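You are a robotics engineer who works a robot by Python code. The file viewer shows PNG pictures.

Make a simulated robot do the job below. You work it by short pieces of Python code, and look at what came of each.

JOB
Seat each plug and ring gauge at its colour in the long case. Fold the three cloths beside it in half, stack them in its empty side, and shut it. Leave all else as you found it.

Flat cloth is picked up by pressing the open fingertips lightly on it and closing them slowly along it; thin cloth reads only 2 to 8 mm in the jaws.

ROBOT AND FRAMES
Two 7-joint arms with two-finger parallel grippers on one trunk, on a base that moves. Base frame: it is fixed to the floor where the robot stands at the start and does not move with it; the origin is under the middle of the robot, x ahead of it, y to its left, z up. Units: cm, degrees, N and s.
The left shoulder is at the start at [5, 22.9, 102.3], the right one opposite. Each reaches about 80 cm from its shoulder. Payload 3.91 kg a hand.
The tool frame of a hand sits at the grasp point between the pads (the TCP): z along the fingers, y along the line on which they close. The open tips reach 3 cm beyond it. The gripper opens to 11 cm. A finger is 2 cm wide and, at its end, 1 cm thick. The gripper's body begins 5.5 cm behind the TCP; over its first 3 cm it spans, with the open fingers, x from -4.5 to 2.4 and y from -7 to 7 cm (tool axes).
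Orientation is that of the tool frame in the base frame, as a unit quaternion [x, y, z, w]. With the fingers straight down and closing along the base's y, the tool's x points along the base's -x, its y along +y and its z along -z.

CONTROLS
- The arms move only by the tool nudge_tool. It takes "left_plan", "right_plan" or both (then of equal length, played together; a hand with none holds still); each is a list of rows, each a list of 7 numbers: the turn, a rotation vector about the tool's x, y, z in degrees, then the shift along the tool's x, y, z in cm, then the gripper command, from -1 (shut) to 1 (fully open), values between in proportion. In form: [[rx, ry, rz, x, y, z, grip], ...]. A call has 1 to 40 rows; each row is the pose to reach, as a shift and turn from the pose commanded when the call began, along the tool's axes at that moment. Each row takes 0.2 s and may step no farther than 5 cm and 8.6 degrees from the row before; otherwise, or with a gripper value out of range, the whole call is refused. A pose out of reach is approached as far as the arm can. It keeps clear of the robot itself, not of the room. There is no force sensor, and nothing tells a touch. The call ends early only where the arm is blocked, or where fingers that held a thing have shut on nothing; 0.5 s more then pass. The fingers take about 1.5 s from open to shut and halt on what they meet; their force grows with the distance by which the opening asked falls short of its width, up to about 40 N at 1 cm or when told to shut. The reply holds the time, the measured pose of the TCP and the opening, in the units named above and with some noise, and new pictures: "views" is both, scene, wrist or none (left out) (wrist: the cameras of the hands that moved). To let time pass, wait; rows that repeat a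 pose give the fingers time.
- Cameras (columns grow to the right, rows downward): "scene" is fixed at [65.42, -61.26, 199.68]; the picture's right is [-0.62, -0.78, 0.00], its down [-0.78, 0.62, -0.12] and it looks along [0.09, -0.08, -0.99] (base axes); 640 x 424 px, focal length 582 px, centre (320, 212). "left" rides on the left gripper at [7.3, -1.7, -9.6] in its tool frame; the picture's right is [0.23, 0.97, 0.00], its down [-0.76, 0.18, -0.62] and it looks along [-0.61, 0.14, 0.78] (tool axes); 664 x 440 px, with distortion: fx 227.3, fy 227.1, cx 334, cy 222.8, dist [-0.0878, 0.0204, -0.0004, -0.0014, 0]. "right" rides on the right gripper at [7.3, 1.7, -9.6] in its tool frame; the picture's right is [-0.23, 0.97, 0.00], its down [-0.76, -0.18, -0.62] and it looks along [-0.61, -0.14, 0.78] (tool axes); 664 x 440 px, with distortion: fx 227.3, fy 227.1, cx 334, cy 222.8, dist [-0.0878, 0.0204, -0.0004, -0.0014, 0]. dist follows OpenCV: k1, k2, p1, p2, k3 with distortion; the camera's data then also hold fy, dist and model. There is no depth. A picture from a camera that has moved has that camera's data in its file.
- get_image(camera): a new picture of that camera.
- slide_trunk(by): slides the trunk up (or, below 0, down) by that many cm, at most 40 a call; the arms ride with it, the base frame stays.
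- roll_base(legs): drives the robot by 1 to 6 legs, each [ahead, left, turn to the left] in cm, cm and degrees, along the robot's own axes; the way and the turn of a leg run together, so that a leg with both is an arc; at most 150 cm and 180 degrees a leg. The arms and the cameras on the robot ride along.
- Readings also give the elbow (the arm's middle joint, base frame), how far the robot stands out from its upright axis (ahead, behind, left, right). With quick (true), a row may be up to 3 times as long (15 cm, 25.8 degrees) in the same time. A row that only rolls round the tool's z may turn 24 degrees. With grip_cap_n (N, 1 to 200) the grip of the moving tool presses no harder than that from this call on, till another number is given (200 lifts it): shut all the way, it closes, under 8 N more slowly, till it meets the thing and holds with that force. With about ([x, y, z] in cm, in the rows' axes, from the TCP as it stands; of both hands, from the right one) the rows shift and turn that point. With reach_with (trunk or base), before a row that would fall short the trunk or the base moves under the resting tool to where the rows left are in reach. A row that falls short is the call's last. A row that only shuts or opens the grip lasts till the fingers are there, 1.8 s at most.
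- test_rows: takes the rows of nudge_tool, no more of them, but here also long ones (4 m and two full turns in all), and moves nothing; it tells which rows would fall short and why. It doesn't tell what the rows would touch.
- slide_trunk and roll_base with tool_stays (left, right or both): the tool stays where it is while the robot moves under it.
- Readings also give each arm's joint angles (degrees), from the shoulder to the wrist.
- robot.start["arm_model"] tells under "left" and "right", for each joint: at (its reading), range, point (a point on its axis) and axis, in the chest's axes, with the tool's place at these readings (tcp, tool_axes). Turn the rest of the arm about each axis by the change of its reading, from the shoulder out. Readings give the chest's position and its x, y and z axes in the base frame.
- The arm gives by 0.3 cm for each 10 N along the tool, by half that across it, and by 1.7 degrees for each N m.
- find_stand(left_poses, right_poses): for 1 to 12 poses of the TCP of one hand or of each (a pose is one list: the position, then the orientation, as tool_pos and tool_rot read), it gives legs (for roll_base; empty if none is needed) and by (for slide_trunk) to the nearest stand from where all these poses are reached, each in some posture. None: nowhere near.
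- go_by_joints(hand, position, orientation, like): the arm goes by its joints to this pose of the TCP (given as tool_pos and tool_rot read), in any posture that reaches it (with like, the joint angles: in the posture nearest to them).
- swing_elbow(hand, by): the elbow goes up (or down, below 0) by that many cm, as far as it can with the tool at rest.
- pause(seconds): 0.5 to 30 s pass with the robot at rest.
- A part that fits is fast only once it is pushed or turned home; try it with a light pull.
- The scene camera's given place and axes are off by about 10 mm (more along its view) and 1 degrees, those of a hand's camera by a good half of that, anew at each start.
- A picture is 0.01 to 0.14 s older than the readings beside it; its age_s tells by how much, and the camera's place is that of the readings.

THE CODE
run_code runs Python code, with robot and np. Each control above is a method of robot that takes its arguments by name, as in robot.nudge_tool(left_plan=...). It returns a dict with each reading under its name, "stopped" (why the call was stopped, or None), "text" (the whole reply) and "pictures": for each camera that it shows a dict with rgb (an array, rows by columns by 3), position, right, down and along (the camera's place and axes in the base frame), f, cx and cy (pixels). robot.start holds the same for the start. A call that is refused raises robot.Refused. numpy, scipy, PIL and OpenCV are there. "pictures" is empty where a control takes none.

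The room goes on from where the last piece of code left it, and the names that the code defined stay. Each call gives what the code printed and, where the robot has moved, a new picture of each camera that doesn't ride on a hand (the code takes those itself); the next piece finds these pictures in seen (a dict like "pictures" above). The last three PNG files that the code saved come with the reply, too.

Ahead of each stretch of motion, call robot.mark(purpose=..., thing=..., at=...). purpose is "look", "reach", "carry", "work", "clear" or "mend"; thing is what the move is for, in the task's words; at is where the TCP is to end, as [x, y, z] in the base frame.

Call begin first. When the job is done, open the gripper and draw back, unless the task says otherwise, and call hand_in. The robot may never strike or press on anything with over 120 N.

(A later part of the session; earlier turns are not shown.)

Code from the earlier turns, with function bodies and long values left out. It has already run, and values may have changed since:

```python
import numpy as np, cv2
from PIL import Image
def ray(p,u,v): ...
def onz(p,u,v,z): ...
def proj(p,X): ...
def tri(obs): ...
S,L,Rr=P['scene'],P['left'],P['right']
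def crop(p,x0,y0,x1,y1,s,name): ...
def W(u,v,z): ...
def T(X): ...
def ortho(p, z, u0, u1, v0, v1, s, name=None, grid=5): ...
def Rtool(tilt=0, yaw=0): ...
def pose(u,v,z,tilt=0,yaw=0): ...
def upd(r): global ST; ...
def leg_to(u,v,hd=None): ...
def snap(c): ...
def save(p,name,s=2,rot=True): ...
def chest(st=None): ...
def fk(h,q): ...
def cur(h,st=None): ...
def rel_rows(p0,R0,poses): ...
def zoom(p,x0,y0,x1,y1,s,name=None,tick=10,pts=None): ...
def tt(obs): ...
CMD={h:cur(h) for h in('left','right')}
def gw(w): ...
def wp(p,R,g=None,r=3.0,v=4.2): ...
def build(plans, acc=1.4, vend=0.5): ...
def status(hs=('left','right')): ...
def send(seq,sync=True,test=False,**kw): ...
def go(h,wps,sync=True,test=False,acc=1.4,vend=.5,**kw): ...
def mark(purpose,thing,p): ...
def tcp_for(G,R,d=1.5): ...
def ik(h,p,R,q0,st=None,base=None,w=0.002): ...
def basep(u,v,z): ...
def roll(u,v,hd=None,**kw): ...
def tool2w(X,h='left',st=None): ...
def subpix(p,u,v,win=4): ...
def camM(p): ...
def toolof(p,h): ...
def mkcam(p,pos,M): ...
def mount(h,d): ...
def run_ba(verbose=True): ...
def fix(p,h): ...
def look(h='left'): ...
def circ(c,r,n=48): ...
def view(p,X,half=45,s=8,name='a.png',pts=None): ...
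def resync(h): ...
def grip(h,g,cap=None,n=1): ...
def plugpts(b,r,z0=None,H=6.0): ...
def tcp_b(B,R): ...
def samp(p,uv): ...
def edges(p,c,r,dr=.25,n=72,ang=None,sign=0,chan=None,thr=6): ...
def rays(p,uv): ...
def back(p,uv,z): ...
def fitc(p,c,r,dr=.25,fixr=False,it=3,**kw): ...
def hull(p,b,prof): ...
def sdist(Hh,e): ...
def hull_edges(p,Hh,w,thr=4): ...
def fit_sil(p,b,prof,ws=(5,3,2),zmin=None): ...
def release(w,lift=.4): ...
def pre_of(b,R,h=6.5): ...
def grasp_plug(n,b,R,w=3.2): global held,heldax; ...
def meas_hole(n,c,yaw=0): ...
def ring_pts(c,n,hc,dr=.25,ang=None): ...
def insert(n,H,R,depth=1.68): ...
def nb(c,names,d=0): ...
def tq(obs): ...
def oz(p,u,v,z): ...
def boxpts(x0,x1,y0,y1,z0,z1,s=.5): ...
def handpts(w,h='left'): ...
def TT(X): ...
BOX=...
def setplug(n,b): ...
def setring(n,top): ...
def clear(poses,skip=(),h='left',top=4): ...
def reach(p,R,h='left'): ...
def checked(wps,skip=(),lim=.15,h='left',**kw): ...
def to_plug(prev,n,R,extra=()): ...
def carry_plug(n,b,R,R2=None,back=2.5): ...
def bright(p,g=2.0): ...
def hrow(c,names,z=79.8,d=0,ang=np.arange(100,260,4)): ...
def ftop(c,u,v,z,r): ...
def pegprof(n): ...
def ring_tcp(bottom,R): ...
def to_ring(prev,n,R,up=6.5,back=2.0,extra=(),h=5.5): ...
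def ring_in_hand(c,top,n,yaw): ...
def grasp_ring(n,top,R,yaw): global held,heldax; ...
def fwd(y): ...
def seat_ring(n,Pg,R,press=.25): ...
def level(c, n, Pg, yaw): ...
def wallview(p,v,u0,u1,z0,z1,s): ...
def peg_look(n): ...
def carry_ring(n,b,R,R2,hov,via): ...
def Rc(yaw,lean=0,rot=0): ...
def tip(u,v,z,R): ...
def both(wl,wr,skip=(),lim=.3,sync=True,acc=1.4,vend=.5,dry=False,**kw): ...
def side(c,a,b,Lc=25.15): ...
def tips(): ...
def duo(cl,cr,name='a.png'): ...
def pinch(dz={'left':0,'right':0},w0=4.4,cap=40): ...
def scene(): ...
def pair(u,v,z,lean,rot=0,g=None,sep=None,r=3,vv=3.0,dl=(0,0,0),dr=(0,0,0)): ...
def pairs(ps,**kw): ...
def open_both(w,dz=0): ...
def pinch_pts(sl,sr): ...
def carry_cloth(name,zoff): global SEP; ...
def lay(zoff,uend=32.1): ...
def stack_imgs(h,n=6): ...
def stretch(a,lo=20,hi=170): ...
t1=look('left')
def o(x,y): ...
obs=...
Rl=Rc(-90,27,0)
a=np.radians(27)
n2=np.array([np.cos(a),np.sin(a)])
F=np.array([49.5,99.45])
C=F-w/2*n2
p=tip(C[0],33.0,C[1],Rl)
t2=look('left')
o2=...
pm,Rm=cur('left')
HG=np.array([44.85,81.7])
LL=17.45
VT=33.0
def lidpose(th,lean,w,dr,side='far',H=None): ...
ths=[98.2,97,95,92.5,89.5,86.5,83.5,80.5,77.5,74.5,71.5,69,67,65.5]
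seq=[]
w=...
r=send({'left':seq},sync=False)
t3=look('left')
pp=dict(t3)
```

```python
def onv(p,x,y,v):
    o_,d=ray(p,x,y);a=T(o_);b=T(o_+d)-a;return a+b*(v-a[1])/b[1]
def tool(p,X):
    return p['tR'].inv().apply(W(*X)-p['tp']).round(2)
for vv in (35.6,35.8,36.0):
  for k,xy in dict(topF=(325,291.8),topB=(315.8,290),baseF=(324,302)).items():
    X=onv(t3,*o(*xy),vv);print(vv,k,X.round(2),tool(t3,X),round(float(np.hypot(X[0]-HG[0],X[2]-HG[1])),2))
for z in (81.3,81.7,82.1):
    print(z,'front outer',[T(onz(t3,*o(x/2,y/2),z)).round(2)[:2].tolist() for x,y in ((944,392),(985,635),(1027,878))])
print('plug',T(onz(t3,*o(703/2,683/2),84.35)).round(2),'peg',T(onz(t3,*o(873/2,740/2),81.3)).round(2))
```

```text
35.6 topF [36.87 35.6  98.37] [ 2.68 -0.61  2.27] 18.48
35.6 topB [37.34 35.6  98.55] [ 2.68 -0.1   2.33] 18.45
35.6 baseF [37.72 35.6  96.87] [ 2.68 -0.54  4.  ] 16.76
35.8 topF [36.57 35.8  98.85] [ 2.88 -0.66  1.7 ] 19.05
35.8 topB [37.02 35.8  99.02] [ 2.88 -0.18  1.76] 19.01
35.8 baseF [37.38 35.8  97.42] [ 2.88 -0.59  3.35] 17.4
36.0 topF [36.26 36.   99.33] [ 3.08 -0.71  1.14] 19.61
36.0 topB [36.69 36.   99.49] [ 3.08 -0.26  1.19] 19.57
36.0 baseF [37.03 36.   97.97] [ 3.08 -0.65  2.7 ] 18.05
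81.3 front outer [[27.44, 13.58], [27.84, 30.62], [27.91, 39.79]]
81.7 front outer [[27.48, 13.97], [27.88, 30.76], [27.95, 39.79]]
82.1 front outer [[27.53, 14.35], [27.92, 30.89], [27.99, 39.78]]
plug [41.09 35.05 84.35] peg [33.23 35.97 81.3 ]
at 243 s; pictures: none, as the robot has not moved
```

```python
steps=np.array([1.2,2.5,3.6,4.5,5,5,5,5,5,5,4.8,4.2,3.5,2.8,2.2,1.6,1.2,0.9,0.7,0.6]);th0=63.2
ths=th0-np.cumsum(steps)*(th0+1.0)/steps.sum()
seq=[]
for th in ths:
    b=np.interp(th,[0,30,63.2],[-11,-4,0.2]);H=np.array([np.interp(th,[20,63.2],[45.15,44.85]),81.7])
    seq.append(lidpose(th,90-th+b,1.3,np.interp(th,[0,30,63],[.5,.42,.4]),'near',H))
p0,R0_=CMD['left'];print(T(p0+R0_.apply([0,0,3])).round(2))
print([T(s[0]+s[1].apply([0,0,3])).round(1).tolist() for s in seq])
print(clear(seq,skip=('tab','lidtop','lidback')))
q=np.array([109.3,18.3,-90.7,76.5,83.5,-85.1,-31.3])
for s in seq:
    q,e,el=ik('left',s[0],s[1],q)
print(q.round(0),e,el.round(1))
r=robot.test_rows(left_plan=rel_rows(*CMD['left'],seq));print(r['text']);assert 'short' not in r['text']
mark('work','lid of the long case',seq[-1][0])
r=send({'left':seq},sync=False)
status()
t4=look('left'); save(t4,'l.png')
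pp=dict(t4);pp['rgb']=np.ascontiguousarray(t4['rgb'][::-1,::-1])
zoom(pp,260,190,400,330,7,'z1.png');
```

```text
[37.79 33.   98.16]
[[37.5, 33.0, 98.0], [36.9, 33.0, 97.7], [35.9, 33.0, 97.2], [34.7, 33.0, 96.4], [33.5, 33.0, 95.5], [32.4, 33.0, 94.4], [31.4, 33.0, 93.3], [30.5, 33.0, 92.0], [29.7, 33.0, 90.7], [29.0, 33.0, 89.3], [28.4, 33.0, 88.0], [28.0, 33.0, 86.7], [27.7, 33.0, 85.7], [27.6, 33.0, 84.8], [27.5, 33.0, 84.1], [27.4, 33.0, 83.6], [27.4, 33.0, 83.3], [27.3, 33.0, 83.0], [27.3, 33.0, 82.8], [27.3, 33.0, 82.6]]
[('finger/front', 0.72), ('finger/div', 0.99), ('body/table', 1.04), ('finger/insert', 2.26)]
[  89.   20. -123.  123.   -3. -102.   31.] 2.4468035616346962e-05 [ 12.4  58.6 100.7]
every row is in reach
  left off [ 0.05 -0.15  0.19] 0.84
left tcp [24.4  32.85 83.29] zax [ 0.987  0.003 -0.16 ] yax [0.16  0.003 0.987] w 1.45 elbow [ 13.  58. 102.] q [91.0, 18.2, -125.3, 123.1, -1.9, -102.4, 33.2]
right tcp [ 8.53 -2.08 98.  ] zax [ 0.209  0.004 -0.978] yax [ 0.978 -0.008  0.208] w 10.99 elbow [-11. -26. 108.] q [138.7, 78.2, -106.5, 135.7, -70.7, 98.2, -31.6]
t 247.2 base [-22.2  26.7   0. ] -17.0 chest z 102.27 out [50.0, 30.0, 38.0, 59.0] stopped None
at 247 s; pictures: scene, l.png, z1.png
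```

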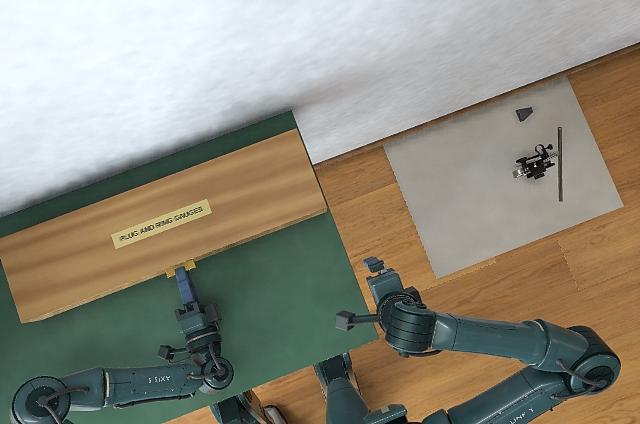

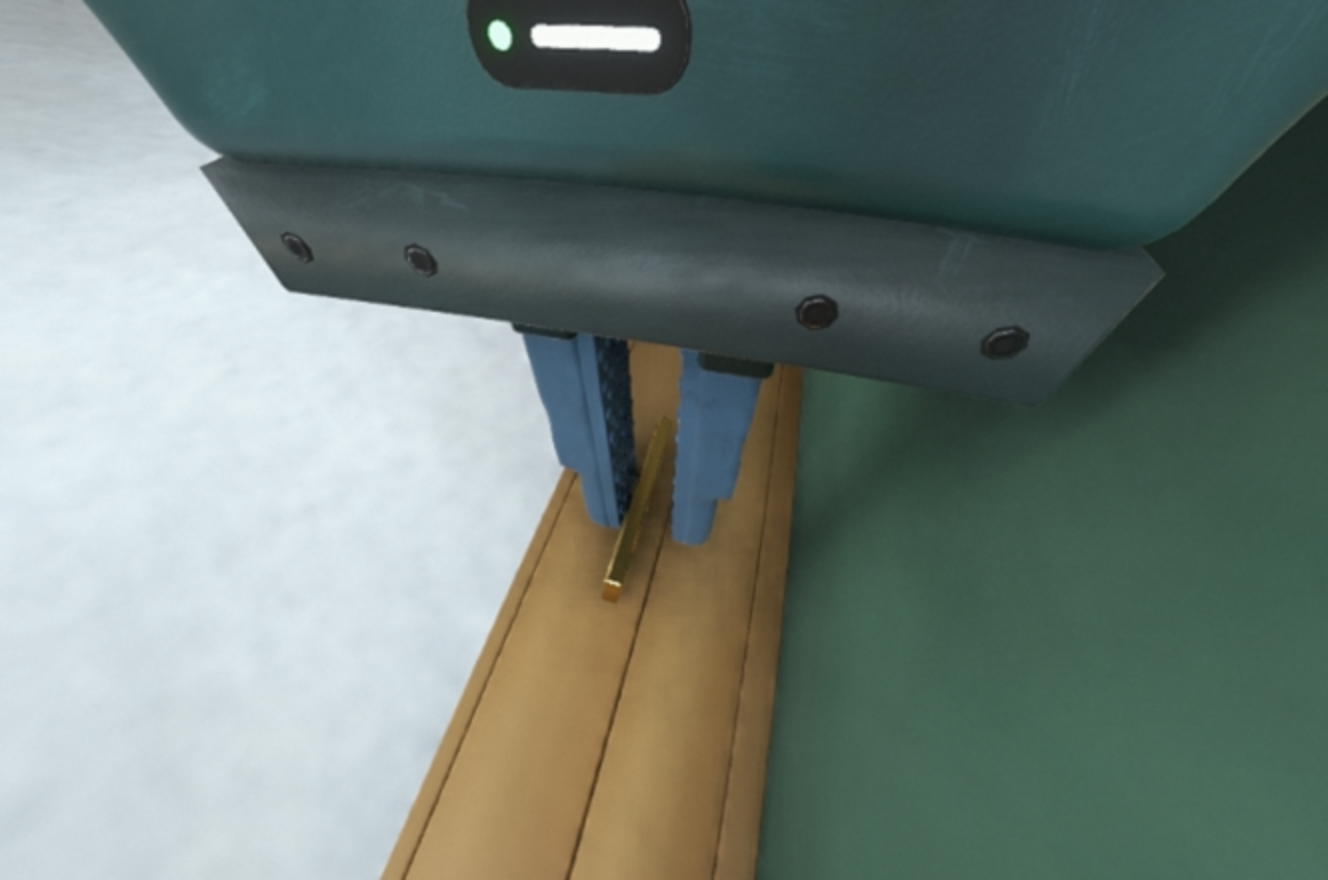

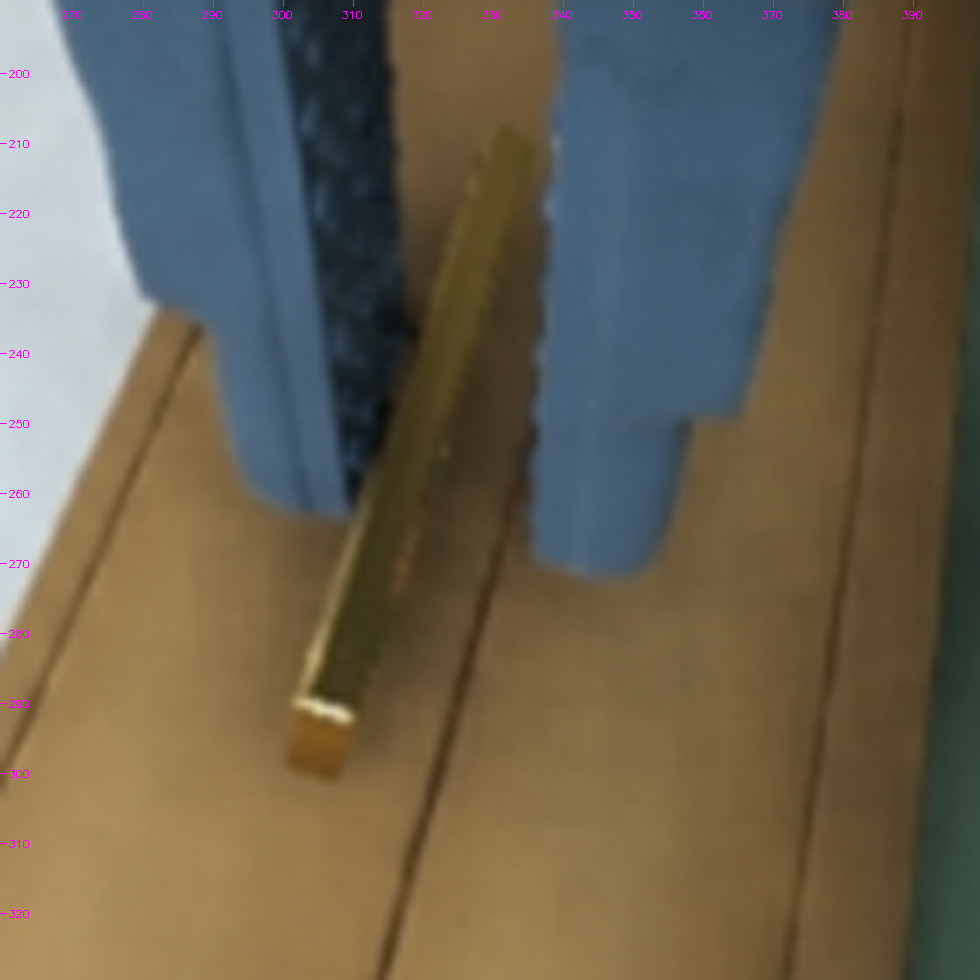

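```python
for k in ('lidL','lidR','lidtop','lidback','tab'): BOX.pop(k)
BOX['shut']=(27.8,45.4,0.3,64.8,77,85.9)
Ra=Rc(-90,77,0);Rb=Rc(-90,40,0)
wl=[wp(tip(23.6,33,83.9,Ra),Ra,gw(2.6),r=1.2,v=1.6),wp(tip(18,35,95,Rb),Rb,1)]
mark('clear','lid of the long case',wl[-1]['p'])
r=checked(wl,lim=.2)
status()
t5=look('left'); t6=look('right'); pe=scene()
save(t5,'l.png'); save(t6,'r.png')
a=np.hstack([S['rgb'],pe['rgb']]);Image.fromarray(a).save('cmp.png')
```

```text
clear [('finger/shut', 1.35), ('body/table', 1.63), ('finger/front', 1.98), ('finger/div', 2.2)]
left tcp [16.07 34.91 97.25] zax [ 0.642 -0.004 -0.767] yax [0.767 0.006 0.642] w 10.99 elbow [  9.  65. 110.] q [106.4, 32.7, -82.6, 134.3, 71.7, -99.2, 9.0]
right tcp [ 8.57 -2.09 97.99] zax [ 0.206  0.003 -0.979] yax [ 0.979 -0.008  0.206] w 10.99 elbow [-11. -26. 108.] q [138.7, 78.2, -106.5, 135.7, -70.7, 98.2, -31.6]
t 249.8 base [-22.2  26.7   0. ] -17.0 chest z 102.28 out [45.0, 30.0, 44.0, 59.0] stopped None
at 250 s; pictures: scene, l.png, r.png, cmp.png
```

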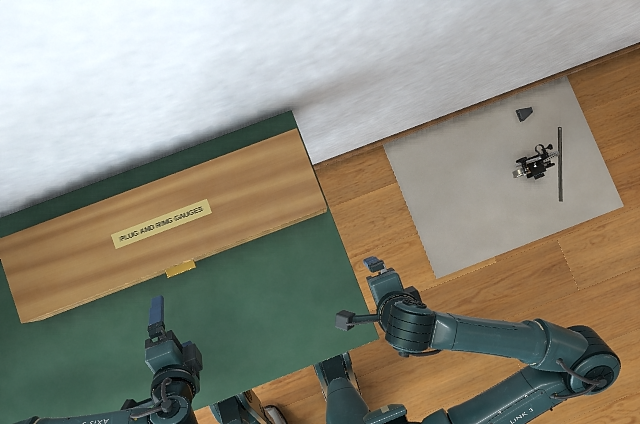

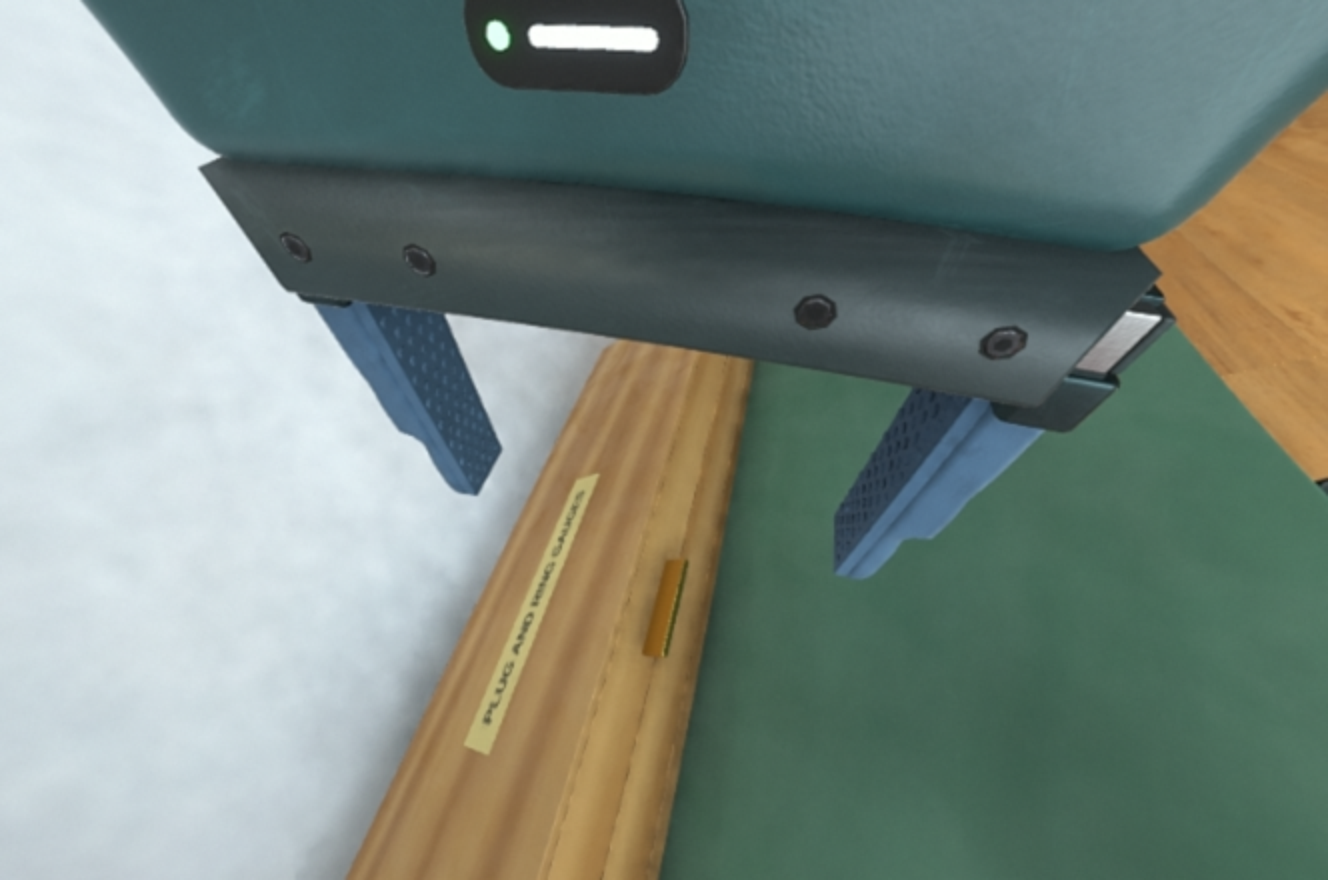

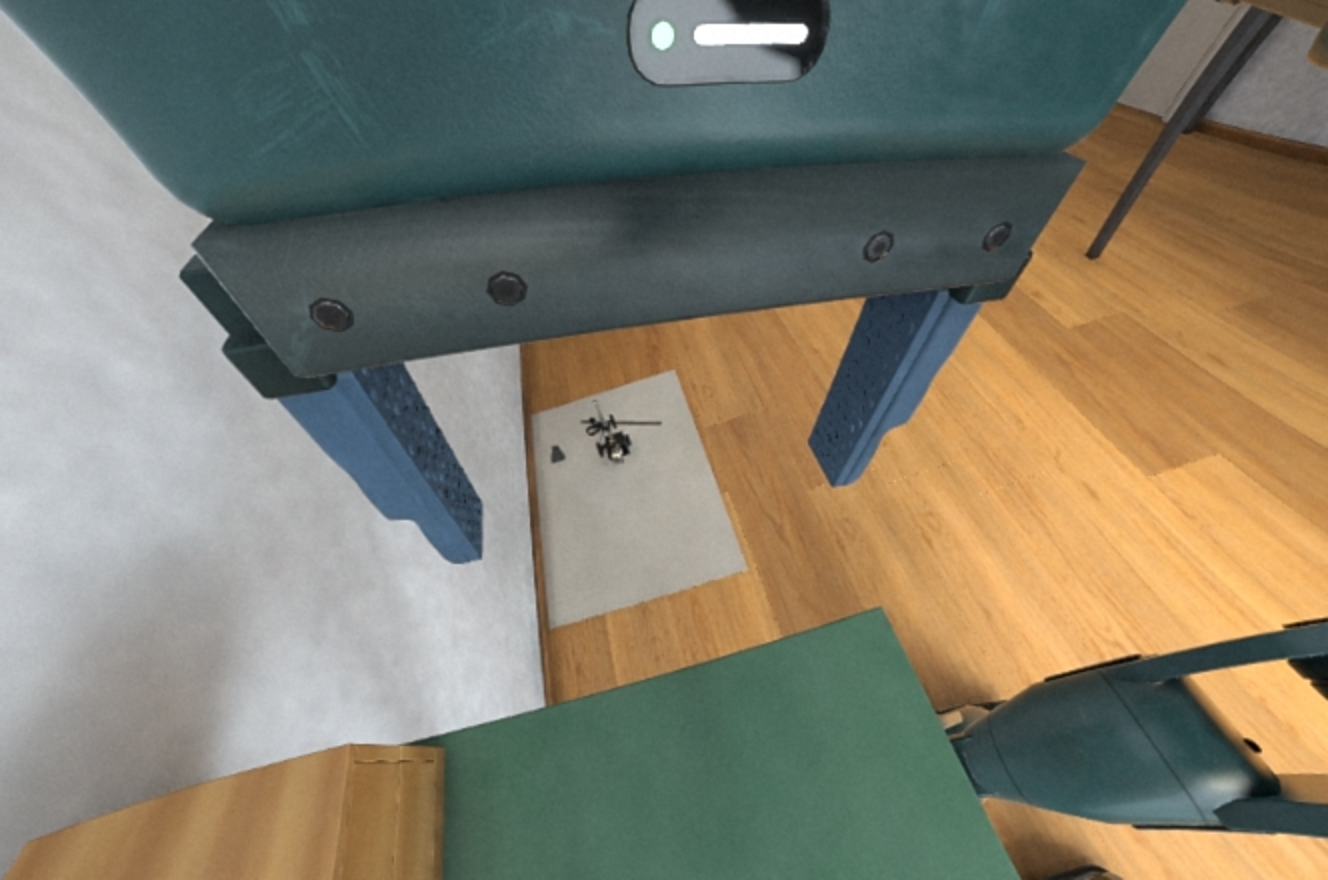

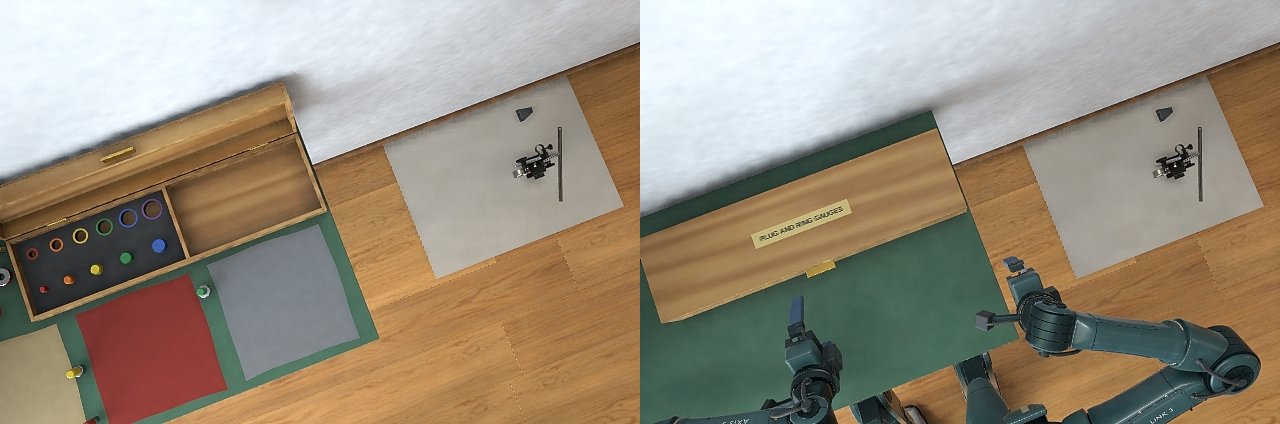

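Request:
hand_in()

```text
Handed in.
```

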